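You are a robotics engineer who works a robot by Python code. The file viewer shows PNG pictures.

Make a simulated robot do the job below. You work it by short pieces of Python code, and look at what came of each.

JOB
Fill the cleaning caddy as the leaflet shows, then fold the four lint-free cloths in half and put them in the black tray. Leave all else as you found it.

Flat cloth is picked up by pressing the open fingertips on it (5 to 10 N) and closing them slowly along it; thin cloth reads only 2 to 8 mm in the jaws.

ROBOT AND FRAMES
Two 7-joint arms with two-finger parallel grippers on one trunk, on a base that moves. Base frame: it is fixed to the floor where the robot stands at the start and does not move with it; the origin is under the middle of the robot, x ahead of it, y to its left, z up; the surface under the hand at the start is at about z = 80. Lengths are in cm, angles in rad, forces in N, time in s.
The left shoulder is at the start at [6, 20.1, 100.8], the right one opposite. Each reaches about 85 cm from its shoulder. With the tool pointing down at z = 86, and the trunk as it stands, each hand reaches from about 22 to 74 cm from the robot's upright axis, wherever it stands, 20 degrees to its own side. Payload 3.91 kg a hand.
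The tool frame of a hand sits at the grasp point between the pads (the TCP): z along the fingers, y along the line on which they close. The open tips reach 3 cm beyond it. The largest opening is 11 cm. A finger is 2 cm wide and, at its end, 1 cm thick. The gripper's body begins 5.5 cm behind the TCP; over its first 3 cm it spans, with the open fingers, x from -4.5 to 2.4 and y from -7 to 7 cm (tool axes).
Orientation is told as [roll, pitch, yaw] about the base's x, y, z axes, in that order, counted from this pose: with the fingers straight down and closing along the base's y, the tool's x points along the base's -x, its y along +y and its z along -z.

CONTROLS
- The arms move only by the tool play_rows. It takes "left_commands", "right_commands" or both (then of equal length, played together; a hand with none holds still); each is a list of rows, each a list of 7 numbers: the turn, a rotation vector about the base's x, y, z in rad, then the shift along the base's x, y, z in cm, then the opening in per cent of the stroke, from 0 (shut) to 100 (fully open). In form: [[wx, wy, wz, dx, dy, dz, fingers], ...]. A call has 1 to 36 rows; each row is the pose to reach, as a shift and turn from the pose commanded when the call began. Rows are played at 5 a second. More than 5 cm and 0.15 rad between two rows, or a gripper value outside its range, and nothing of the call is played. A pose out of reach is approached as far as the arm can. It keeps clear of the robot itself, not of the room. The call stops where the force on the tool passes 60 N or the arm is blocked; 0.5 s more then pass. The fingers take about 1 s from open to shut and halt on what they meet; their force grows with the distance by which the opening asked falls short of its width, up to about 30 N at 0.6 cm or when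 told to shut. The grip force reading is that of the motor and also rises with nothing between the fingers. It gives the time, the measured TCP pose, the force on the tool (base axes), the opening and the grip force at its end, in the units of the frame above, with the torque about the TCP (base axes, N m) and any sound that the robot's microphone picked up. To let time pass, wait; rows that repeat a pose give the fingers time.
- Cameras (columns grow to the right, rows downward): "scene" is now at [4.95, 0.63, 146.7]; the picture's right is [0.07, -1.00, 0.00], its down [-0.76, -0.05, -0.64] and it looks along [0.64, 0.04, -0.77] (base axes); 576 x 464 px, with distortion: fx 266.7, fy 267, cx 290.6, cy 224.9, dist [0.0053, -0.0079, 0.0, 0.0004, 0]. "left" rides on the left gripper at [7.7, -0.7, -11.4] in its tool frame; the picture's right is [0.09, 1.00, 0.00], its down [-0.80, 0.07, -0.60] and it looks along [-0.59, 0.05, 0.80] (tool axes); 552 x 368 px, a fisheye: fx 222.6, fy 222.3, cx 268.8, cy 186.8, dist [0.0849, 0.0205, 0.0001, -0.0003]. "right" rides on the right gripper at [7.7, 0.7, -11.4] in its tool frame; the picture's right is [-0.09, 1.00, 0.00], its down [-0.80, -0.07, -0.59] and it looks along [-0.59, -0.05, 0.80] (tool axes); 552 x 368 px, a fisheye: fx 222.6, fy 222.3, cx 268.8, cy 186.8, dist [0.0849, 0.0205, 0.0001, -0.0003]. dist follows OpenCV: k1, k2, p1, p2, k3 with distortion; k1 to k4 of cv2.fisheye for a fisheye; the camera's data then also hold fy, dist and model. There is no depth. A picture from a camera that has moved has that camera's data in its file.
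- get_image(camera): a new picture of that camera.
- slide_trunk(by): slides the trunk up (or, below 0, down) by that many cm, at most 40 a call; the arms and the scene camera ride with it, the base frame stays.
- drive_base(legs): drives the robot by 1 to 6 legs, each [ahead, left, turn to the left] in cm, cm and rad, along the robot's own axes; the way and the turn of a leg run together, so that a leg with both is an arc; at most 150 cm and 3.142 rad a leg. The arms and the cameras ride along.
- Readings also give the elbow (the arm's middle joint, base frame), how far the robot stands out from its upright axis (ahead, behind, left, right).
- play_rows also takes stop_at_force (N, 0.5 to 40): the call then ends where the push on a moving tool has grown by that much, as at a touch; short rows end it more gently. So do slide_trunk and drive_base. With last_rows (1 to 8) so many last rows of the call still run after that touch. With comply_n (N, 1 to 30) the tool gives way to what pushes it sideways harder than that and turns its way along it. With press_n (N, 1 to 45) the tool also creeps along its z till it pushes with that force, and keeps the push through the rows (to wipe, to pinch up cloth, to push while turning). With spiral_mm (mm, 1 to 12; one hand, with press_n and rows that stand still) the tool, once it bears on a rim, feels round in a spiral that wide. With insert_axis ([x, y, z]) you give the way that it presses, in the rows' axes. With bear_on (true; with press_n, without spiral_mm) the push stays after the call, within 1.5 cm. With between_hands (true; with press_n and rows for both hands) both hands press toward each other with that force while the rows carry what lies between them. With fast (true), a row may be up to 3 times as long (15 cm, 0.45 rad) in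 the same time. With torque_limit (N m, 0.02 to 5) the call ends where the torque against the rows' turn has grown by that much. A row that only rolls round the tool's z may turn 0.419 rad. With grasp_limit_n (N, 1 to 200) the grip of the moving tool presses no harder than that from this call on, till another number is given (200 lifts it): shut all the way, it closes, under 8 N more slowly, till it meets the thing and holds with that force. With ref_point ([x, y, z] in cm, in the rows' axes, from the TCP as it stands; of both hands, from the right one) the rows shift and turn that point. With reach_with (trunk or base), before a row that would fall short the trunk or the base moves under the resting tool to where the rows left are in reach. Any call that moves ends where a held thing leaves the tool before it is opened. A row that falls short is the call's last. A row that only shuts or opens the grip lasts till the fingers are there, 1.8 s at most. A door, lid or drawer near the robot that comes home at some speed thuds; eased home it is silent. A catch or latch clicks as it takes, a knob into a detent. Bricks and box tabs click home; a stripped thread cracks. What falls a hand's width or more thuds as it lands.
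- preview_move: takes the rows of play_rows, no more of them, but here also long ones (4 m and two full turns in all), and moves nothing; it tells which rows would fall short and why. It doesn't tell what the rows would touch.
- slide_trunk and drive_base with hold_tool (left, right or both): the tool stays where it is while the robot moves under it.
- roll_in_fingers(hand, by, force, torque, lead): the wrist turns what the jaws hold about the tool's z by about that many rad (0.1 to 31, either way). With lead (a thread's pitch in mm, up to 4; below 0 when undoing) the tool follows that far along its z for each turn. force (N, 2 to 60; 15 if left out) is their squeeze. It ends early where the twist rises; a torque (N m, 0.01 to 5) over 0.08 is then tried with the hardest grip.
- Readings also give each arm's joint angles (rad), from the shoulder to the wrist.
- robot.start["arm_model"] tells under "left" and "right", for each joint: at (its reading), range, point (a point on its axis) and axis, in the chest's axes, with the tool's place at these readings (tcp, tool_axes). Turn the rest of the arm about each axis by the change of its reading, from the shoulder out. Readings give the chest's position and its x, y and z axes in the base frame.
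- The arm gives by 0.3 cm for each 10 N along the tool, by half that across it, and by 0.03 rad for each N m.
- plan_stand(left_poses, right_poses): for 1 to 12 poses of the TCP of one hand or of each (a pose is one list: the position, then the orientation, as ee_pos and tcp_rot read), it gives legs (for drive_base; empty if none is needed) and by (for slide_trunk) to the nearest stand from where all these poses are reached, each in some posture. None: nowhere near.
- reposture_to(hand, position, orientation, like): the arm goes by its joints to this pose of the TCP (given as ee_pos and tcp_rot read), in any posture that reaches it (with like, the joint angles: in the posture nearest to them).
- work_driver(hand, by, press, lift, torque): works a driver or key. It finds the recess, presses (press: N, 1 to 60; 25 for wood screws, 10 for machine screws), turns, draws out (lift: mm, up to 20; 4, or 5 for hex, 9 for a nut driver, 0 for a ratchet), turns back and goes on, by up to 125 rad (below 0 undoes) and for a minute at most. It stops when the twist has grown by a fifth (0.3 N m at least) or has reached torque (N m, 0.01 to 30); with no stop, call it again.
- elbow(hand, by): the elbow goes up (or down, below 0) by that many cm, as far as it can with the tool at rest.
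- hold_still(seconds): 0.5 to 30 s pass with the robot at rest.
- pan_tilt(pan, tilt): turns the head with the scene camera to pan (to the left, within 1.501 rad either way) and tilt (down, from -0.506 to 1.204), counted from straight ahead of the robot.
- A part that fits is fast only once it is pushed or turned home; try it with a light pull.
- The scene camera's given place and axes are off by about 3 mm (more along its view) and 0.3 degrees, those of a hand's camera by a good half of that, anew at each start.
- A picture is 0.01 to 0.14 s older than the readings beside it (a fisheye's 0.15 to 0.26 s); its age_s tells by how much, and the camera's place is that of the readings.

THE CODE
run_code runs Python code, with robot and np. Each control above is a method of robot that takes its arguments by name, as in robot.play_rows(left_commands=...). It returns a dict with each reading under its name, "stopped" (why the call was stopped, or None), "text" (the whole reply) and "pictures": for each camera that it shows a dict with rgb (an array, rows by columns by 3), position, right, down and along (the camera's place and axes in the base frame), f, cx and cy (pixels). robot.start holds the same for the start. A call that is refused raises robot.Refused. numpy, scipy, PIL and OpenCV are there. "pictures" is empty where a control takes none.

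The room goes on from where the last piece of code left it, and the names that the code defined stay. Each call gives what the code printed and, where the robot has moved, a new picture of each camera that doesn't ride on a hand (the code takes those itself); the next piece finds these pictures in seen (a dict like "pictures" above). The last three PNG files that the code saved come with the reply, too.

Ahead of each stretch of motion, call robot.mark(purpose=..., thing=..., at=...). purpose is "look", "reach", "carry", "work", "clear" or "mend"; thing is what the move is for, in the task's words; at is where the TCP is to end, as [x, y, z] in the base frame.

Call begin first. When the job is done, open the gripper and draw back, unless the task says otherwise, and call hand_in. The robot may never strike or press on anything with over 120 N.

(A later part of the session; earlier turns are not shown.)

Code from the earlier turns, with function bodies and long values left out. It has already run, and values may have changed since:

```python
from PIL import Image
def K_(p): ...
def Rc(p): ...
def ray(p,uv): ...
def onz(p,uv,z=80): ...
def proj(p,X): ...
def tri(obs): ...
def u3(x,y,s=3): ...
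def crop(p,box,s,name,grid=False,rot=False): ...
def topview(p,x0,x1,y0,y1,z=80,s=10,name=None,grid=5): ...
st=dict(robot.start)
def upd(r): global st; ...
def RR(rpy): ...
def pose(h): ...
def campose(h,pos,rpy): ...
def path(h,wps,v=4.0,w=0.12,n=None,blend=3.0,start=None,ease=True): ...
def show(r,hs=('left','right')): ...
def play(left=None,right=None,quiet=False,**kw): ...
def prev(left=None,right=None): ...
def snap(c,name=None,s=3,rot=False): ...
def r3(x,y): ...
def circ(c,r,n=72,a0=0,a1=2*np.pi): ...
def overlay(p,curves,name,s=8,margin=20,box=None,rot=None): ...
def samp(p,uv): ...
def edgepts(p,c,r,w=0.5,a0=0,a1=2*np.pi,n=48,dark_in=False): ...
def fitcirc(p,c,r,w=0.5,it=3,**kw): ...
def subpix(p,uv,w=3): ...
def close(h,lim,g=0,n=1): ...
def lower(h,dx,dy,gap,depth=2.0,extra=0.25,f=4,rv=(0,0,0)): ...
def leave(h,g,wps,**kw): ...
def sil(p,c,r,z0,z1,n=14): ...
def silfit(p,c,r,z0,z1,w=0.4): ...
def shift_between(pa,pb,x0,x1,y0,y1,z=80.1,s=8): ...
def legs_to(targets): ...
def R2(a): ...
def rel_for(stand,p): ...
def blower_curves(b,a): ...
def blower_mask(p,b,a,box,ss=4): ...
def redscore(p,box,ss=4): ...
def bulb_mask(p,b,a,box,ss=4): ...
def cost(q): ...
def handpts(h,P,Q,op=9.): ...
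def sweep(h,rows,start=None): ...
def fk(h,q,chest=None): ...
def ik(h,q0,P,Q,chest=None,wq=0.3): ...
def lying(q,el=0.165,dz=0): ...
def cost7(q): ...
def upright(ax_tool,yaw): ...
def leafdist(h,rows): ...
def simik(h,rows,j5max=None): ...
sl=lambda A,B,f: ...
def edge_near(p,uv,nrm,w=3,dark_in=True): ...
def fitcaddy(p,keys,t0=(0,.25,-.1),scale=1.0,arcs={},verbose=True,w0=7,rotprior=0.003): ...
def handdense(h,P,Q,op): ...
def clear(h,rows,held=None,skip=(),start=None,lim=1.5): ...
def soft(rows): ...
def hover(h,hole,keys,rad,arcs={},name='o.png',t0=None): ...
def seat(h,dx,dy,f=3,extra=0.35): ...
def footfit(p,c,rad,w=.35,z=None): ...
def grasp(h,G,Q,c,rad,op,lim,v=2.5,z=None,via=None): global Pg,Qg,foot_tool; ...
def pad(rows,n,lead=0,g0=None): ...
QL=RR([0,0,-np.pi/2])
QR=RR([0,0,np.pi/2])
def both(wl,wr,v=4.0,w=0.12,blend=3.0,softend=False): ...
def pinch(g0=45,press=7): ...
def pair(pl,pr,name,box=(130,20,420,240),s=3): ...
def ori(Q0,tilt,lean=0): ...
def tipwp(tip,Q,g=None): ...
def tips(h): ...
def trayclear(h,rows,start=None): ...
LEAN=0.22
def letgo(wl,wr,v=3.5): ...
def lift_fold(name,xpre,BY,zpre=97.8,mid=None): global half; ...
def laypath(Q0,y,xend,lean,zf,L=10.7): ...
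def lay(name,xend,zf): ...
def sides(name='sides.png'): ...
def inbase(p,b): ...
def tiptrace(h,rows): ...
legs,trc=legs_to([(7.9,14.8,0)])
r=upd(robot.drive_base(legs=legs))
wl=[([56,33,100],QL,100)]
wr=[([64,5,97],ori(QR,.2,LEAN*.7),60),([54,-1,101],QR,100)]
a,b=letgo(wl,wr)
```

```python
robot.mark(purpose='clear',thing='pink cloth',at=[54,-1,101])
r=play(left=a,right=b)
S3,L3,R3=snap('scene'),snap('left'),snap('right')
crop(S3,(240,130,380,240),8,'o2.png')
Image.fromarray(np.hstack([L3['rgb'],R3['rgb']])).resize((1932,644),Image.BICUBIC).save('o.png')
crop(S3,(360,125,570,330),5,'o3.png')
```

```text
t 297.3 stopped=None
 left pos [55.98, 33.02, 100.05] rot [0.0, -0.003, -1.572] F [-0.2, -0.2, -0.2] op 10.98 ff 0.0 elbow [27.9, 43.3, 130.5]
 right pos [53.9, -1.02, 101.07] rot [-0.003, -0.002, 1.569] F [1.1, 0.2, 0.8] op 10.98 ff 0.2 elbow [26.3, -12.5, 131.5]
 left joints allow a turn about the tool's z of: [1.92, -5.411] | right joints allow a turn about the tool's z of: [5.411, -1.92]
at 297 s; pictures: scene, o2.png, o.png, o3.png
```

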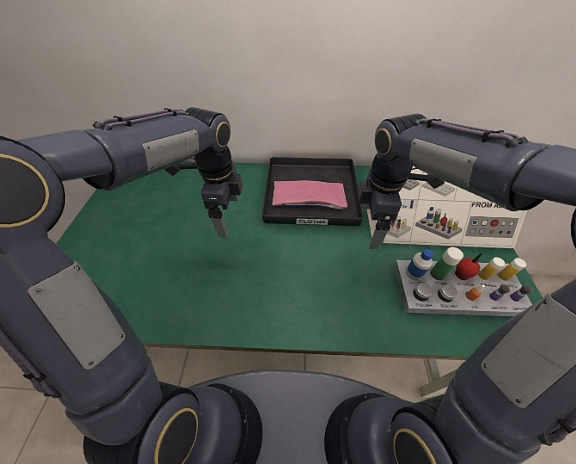

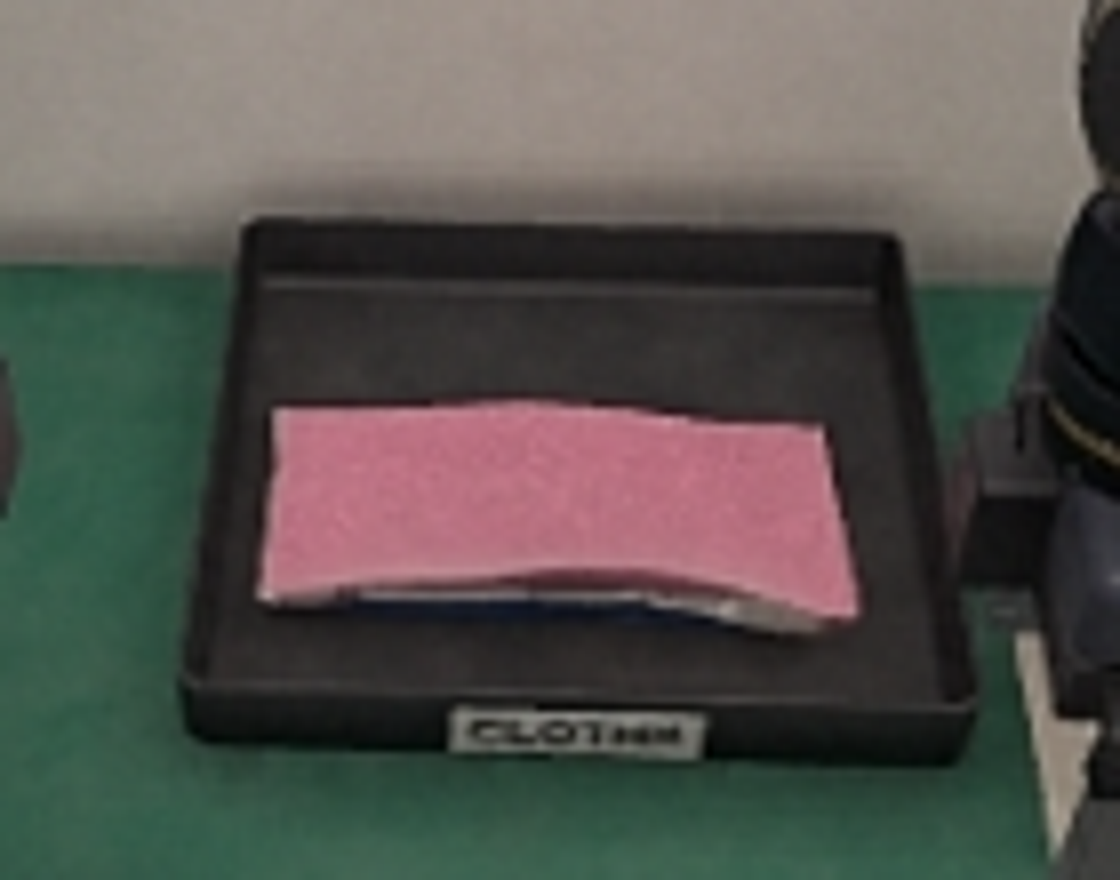

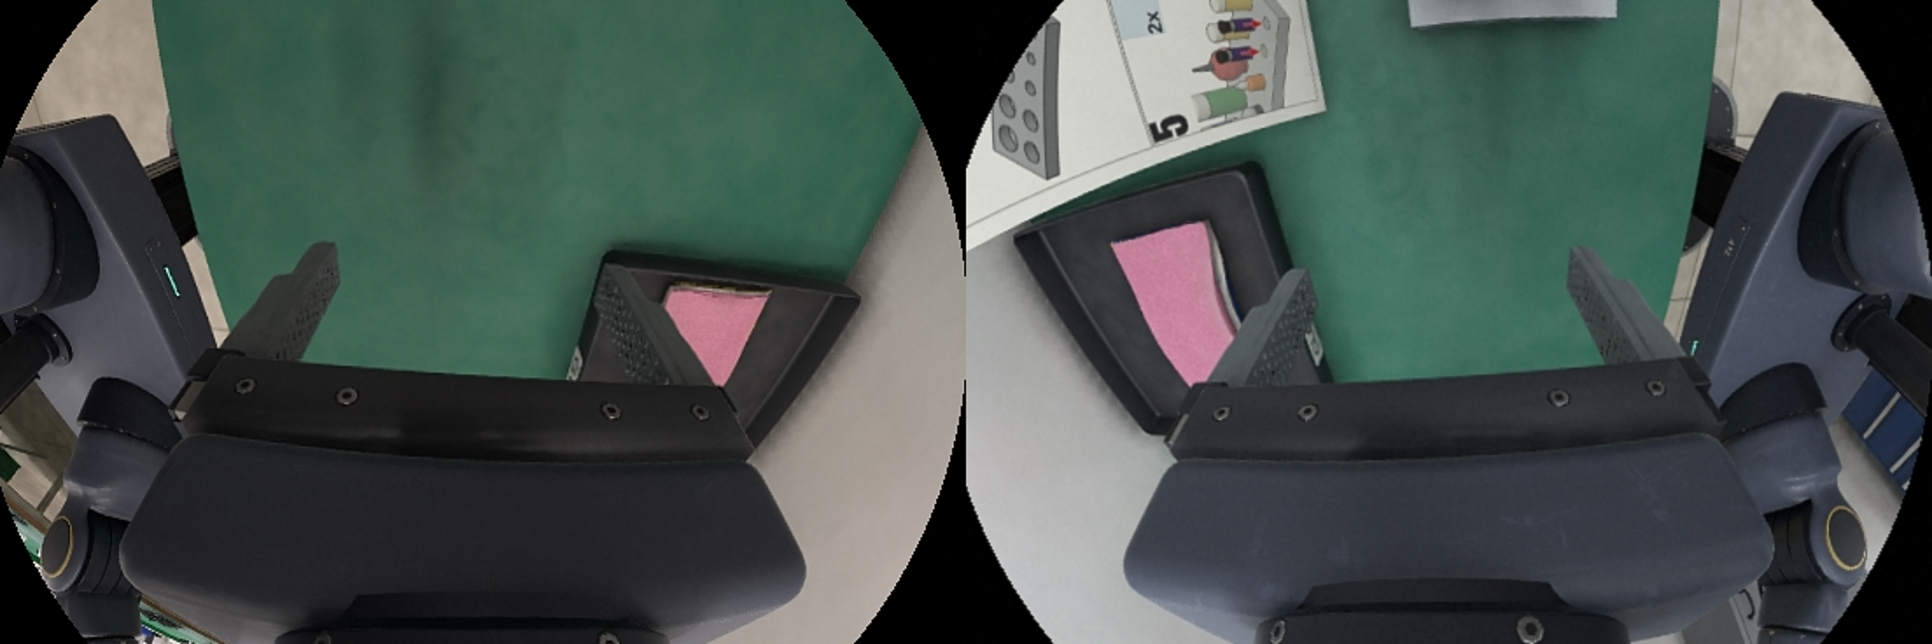

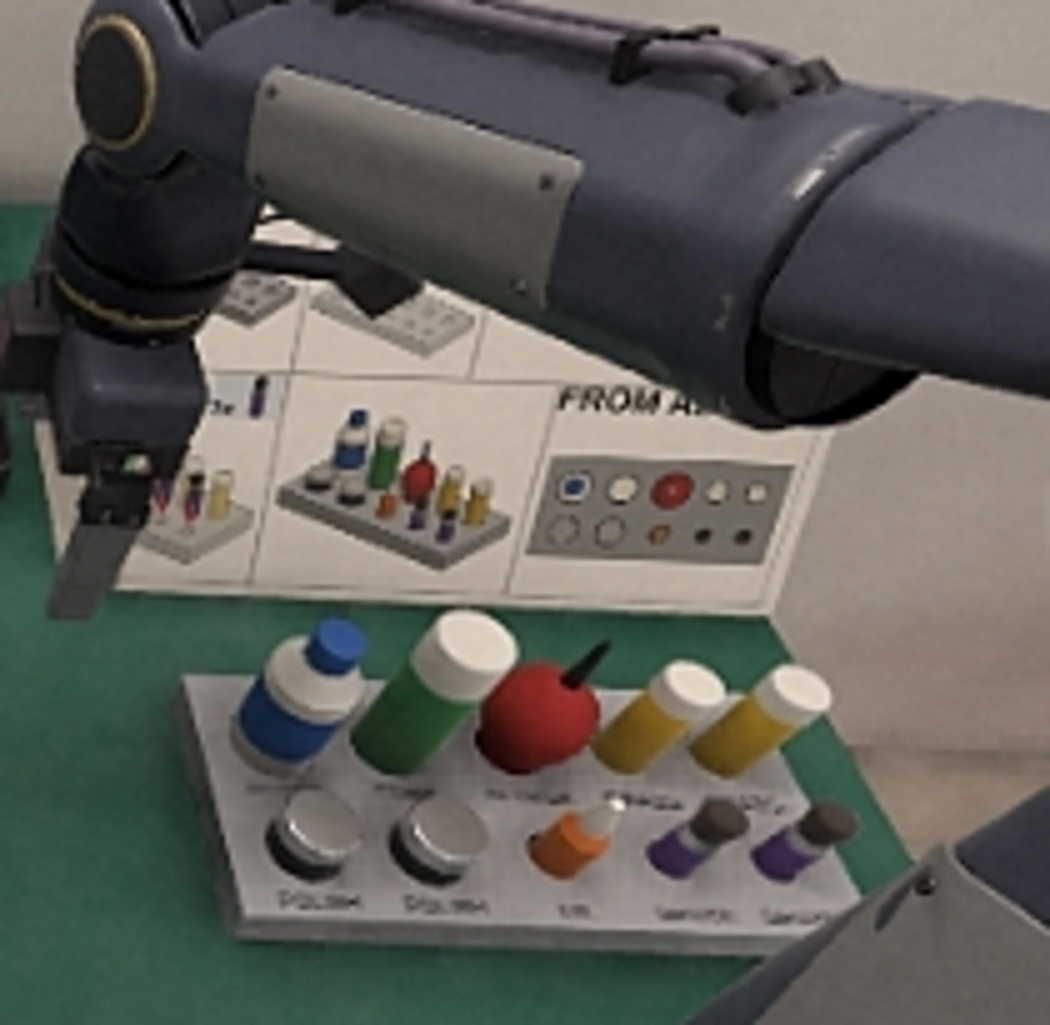

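```python
ims=[]
for z in (81.5,82.5,83.5):
    ims.append(np.vstack([topview(S3,70,95,-4,29,z+.6,16),topview(R3,70,95,-4,29,z,16),topview(L3,70,95,-4,29,z,16)]))
Image.fromarray(np.hstack(ims)).save('o.png')
pair(L3,R3,'o2.png') if False else None
a1=np.array(Image.fromarray(L3['rgb']).crop((360,140,480,230)).resize((840,630),Image.BICUBIC))
a2=np.array(Image.fromarray(R3['rgb']).crop((65,115,185,205)).resize((840,630),Image.BICUBIC))
Image.fromarray(np.hstack([a1,a2])).save('o2.png')
```

```text
at 297 s; pictures: o.png, o2.png
```

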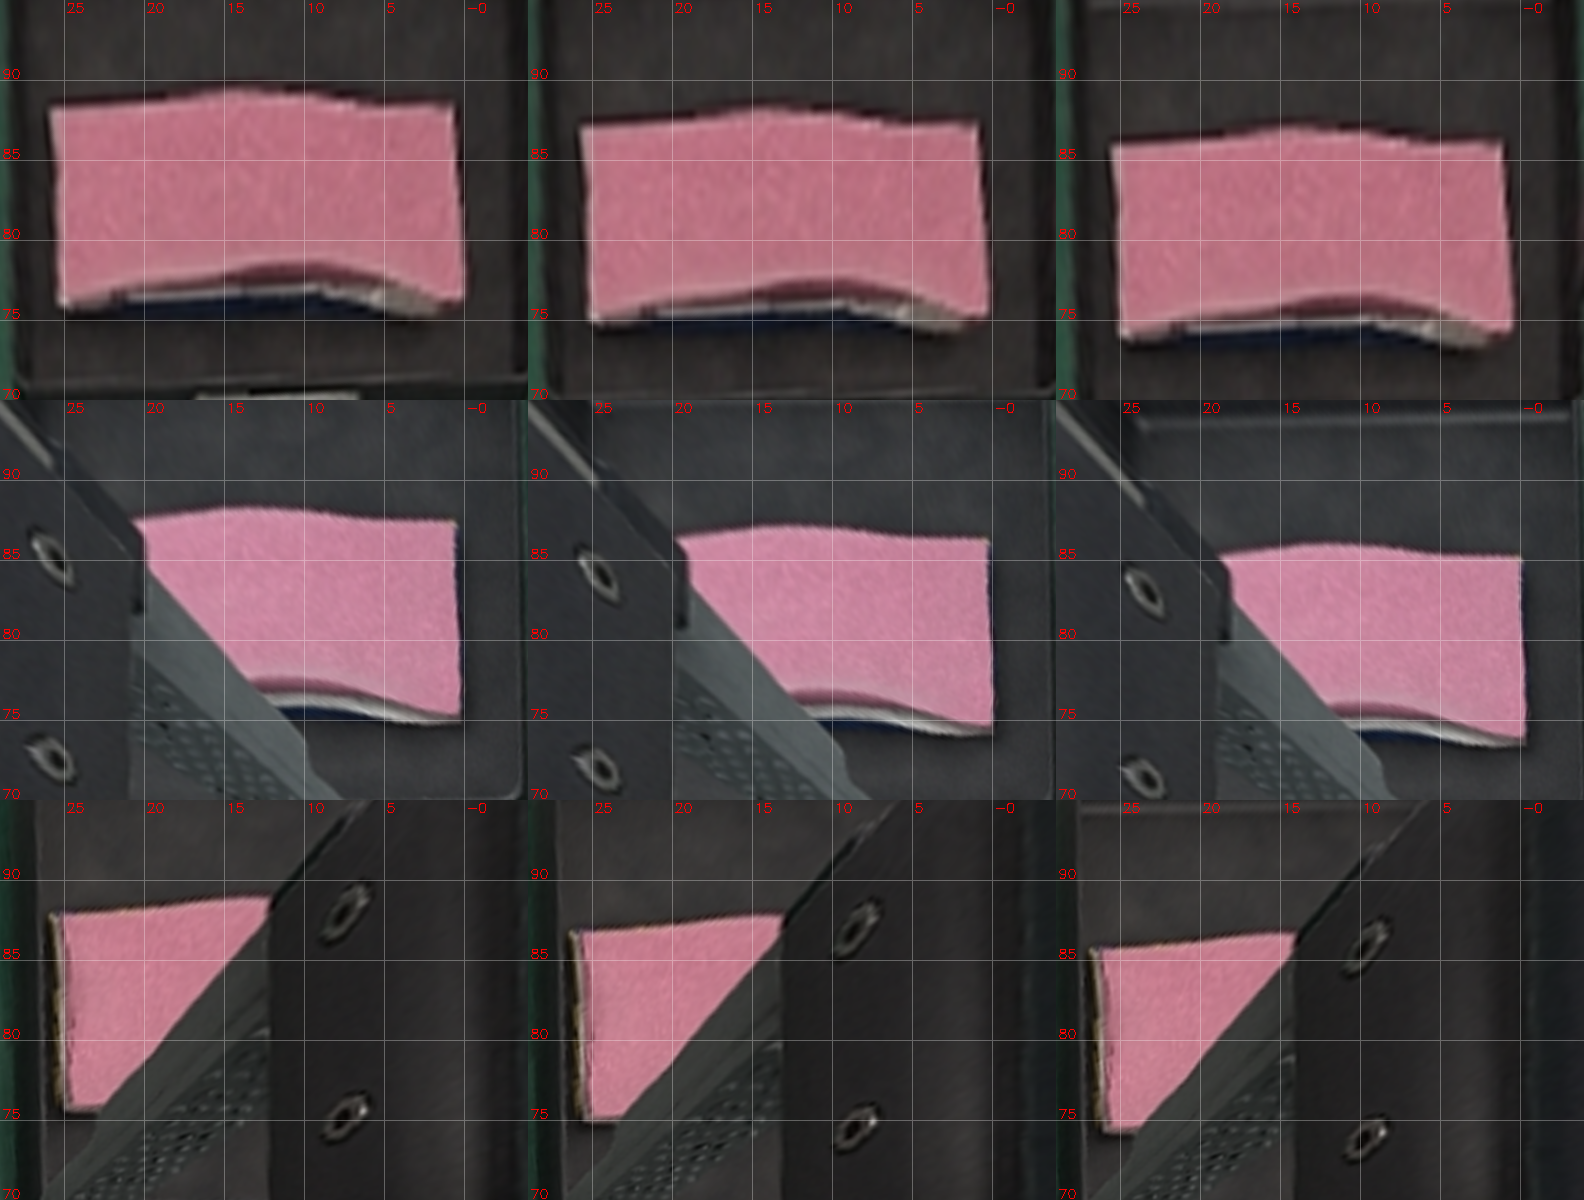

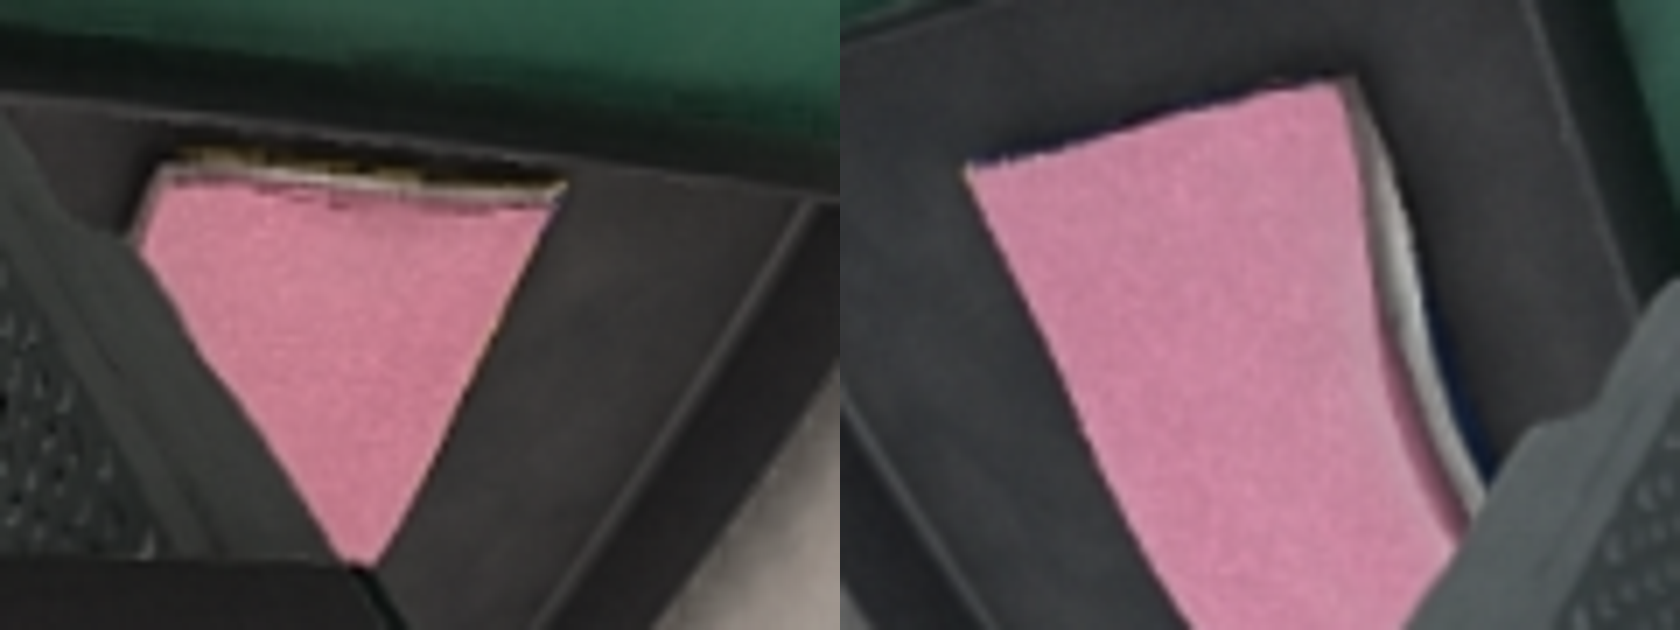

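Request:
hand_in()

```text
Handed in.
```

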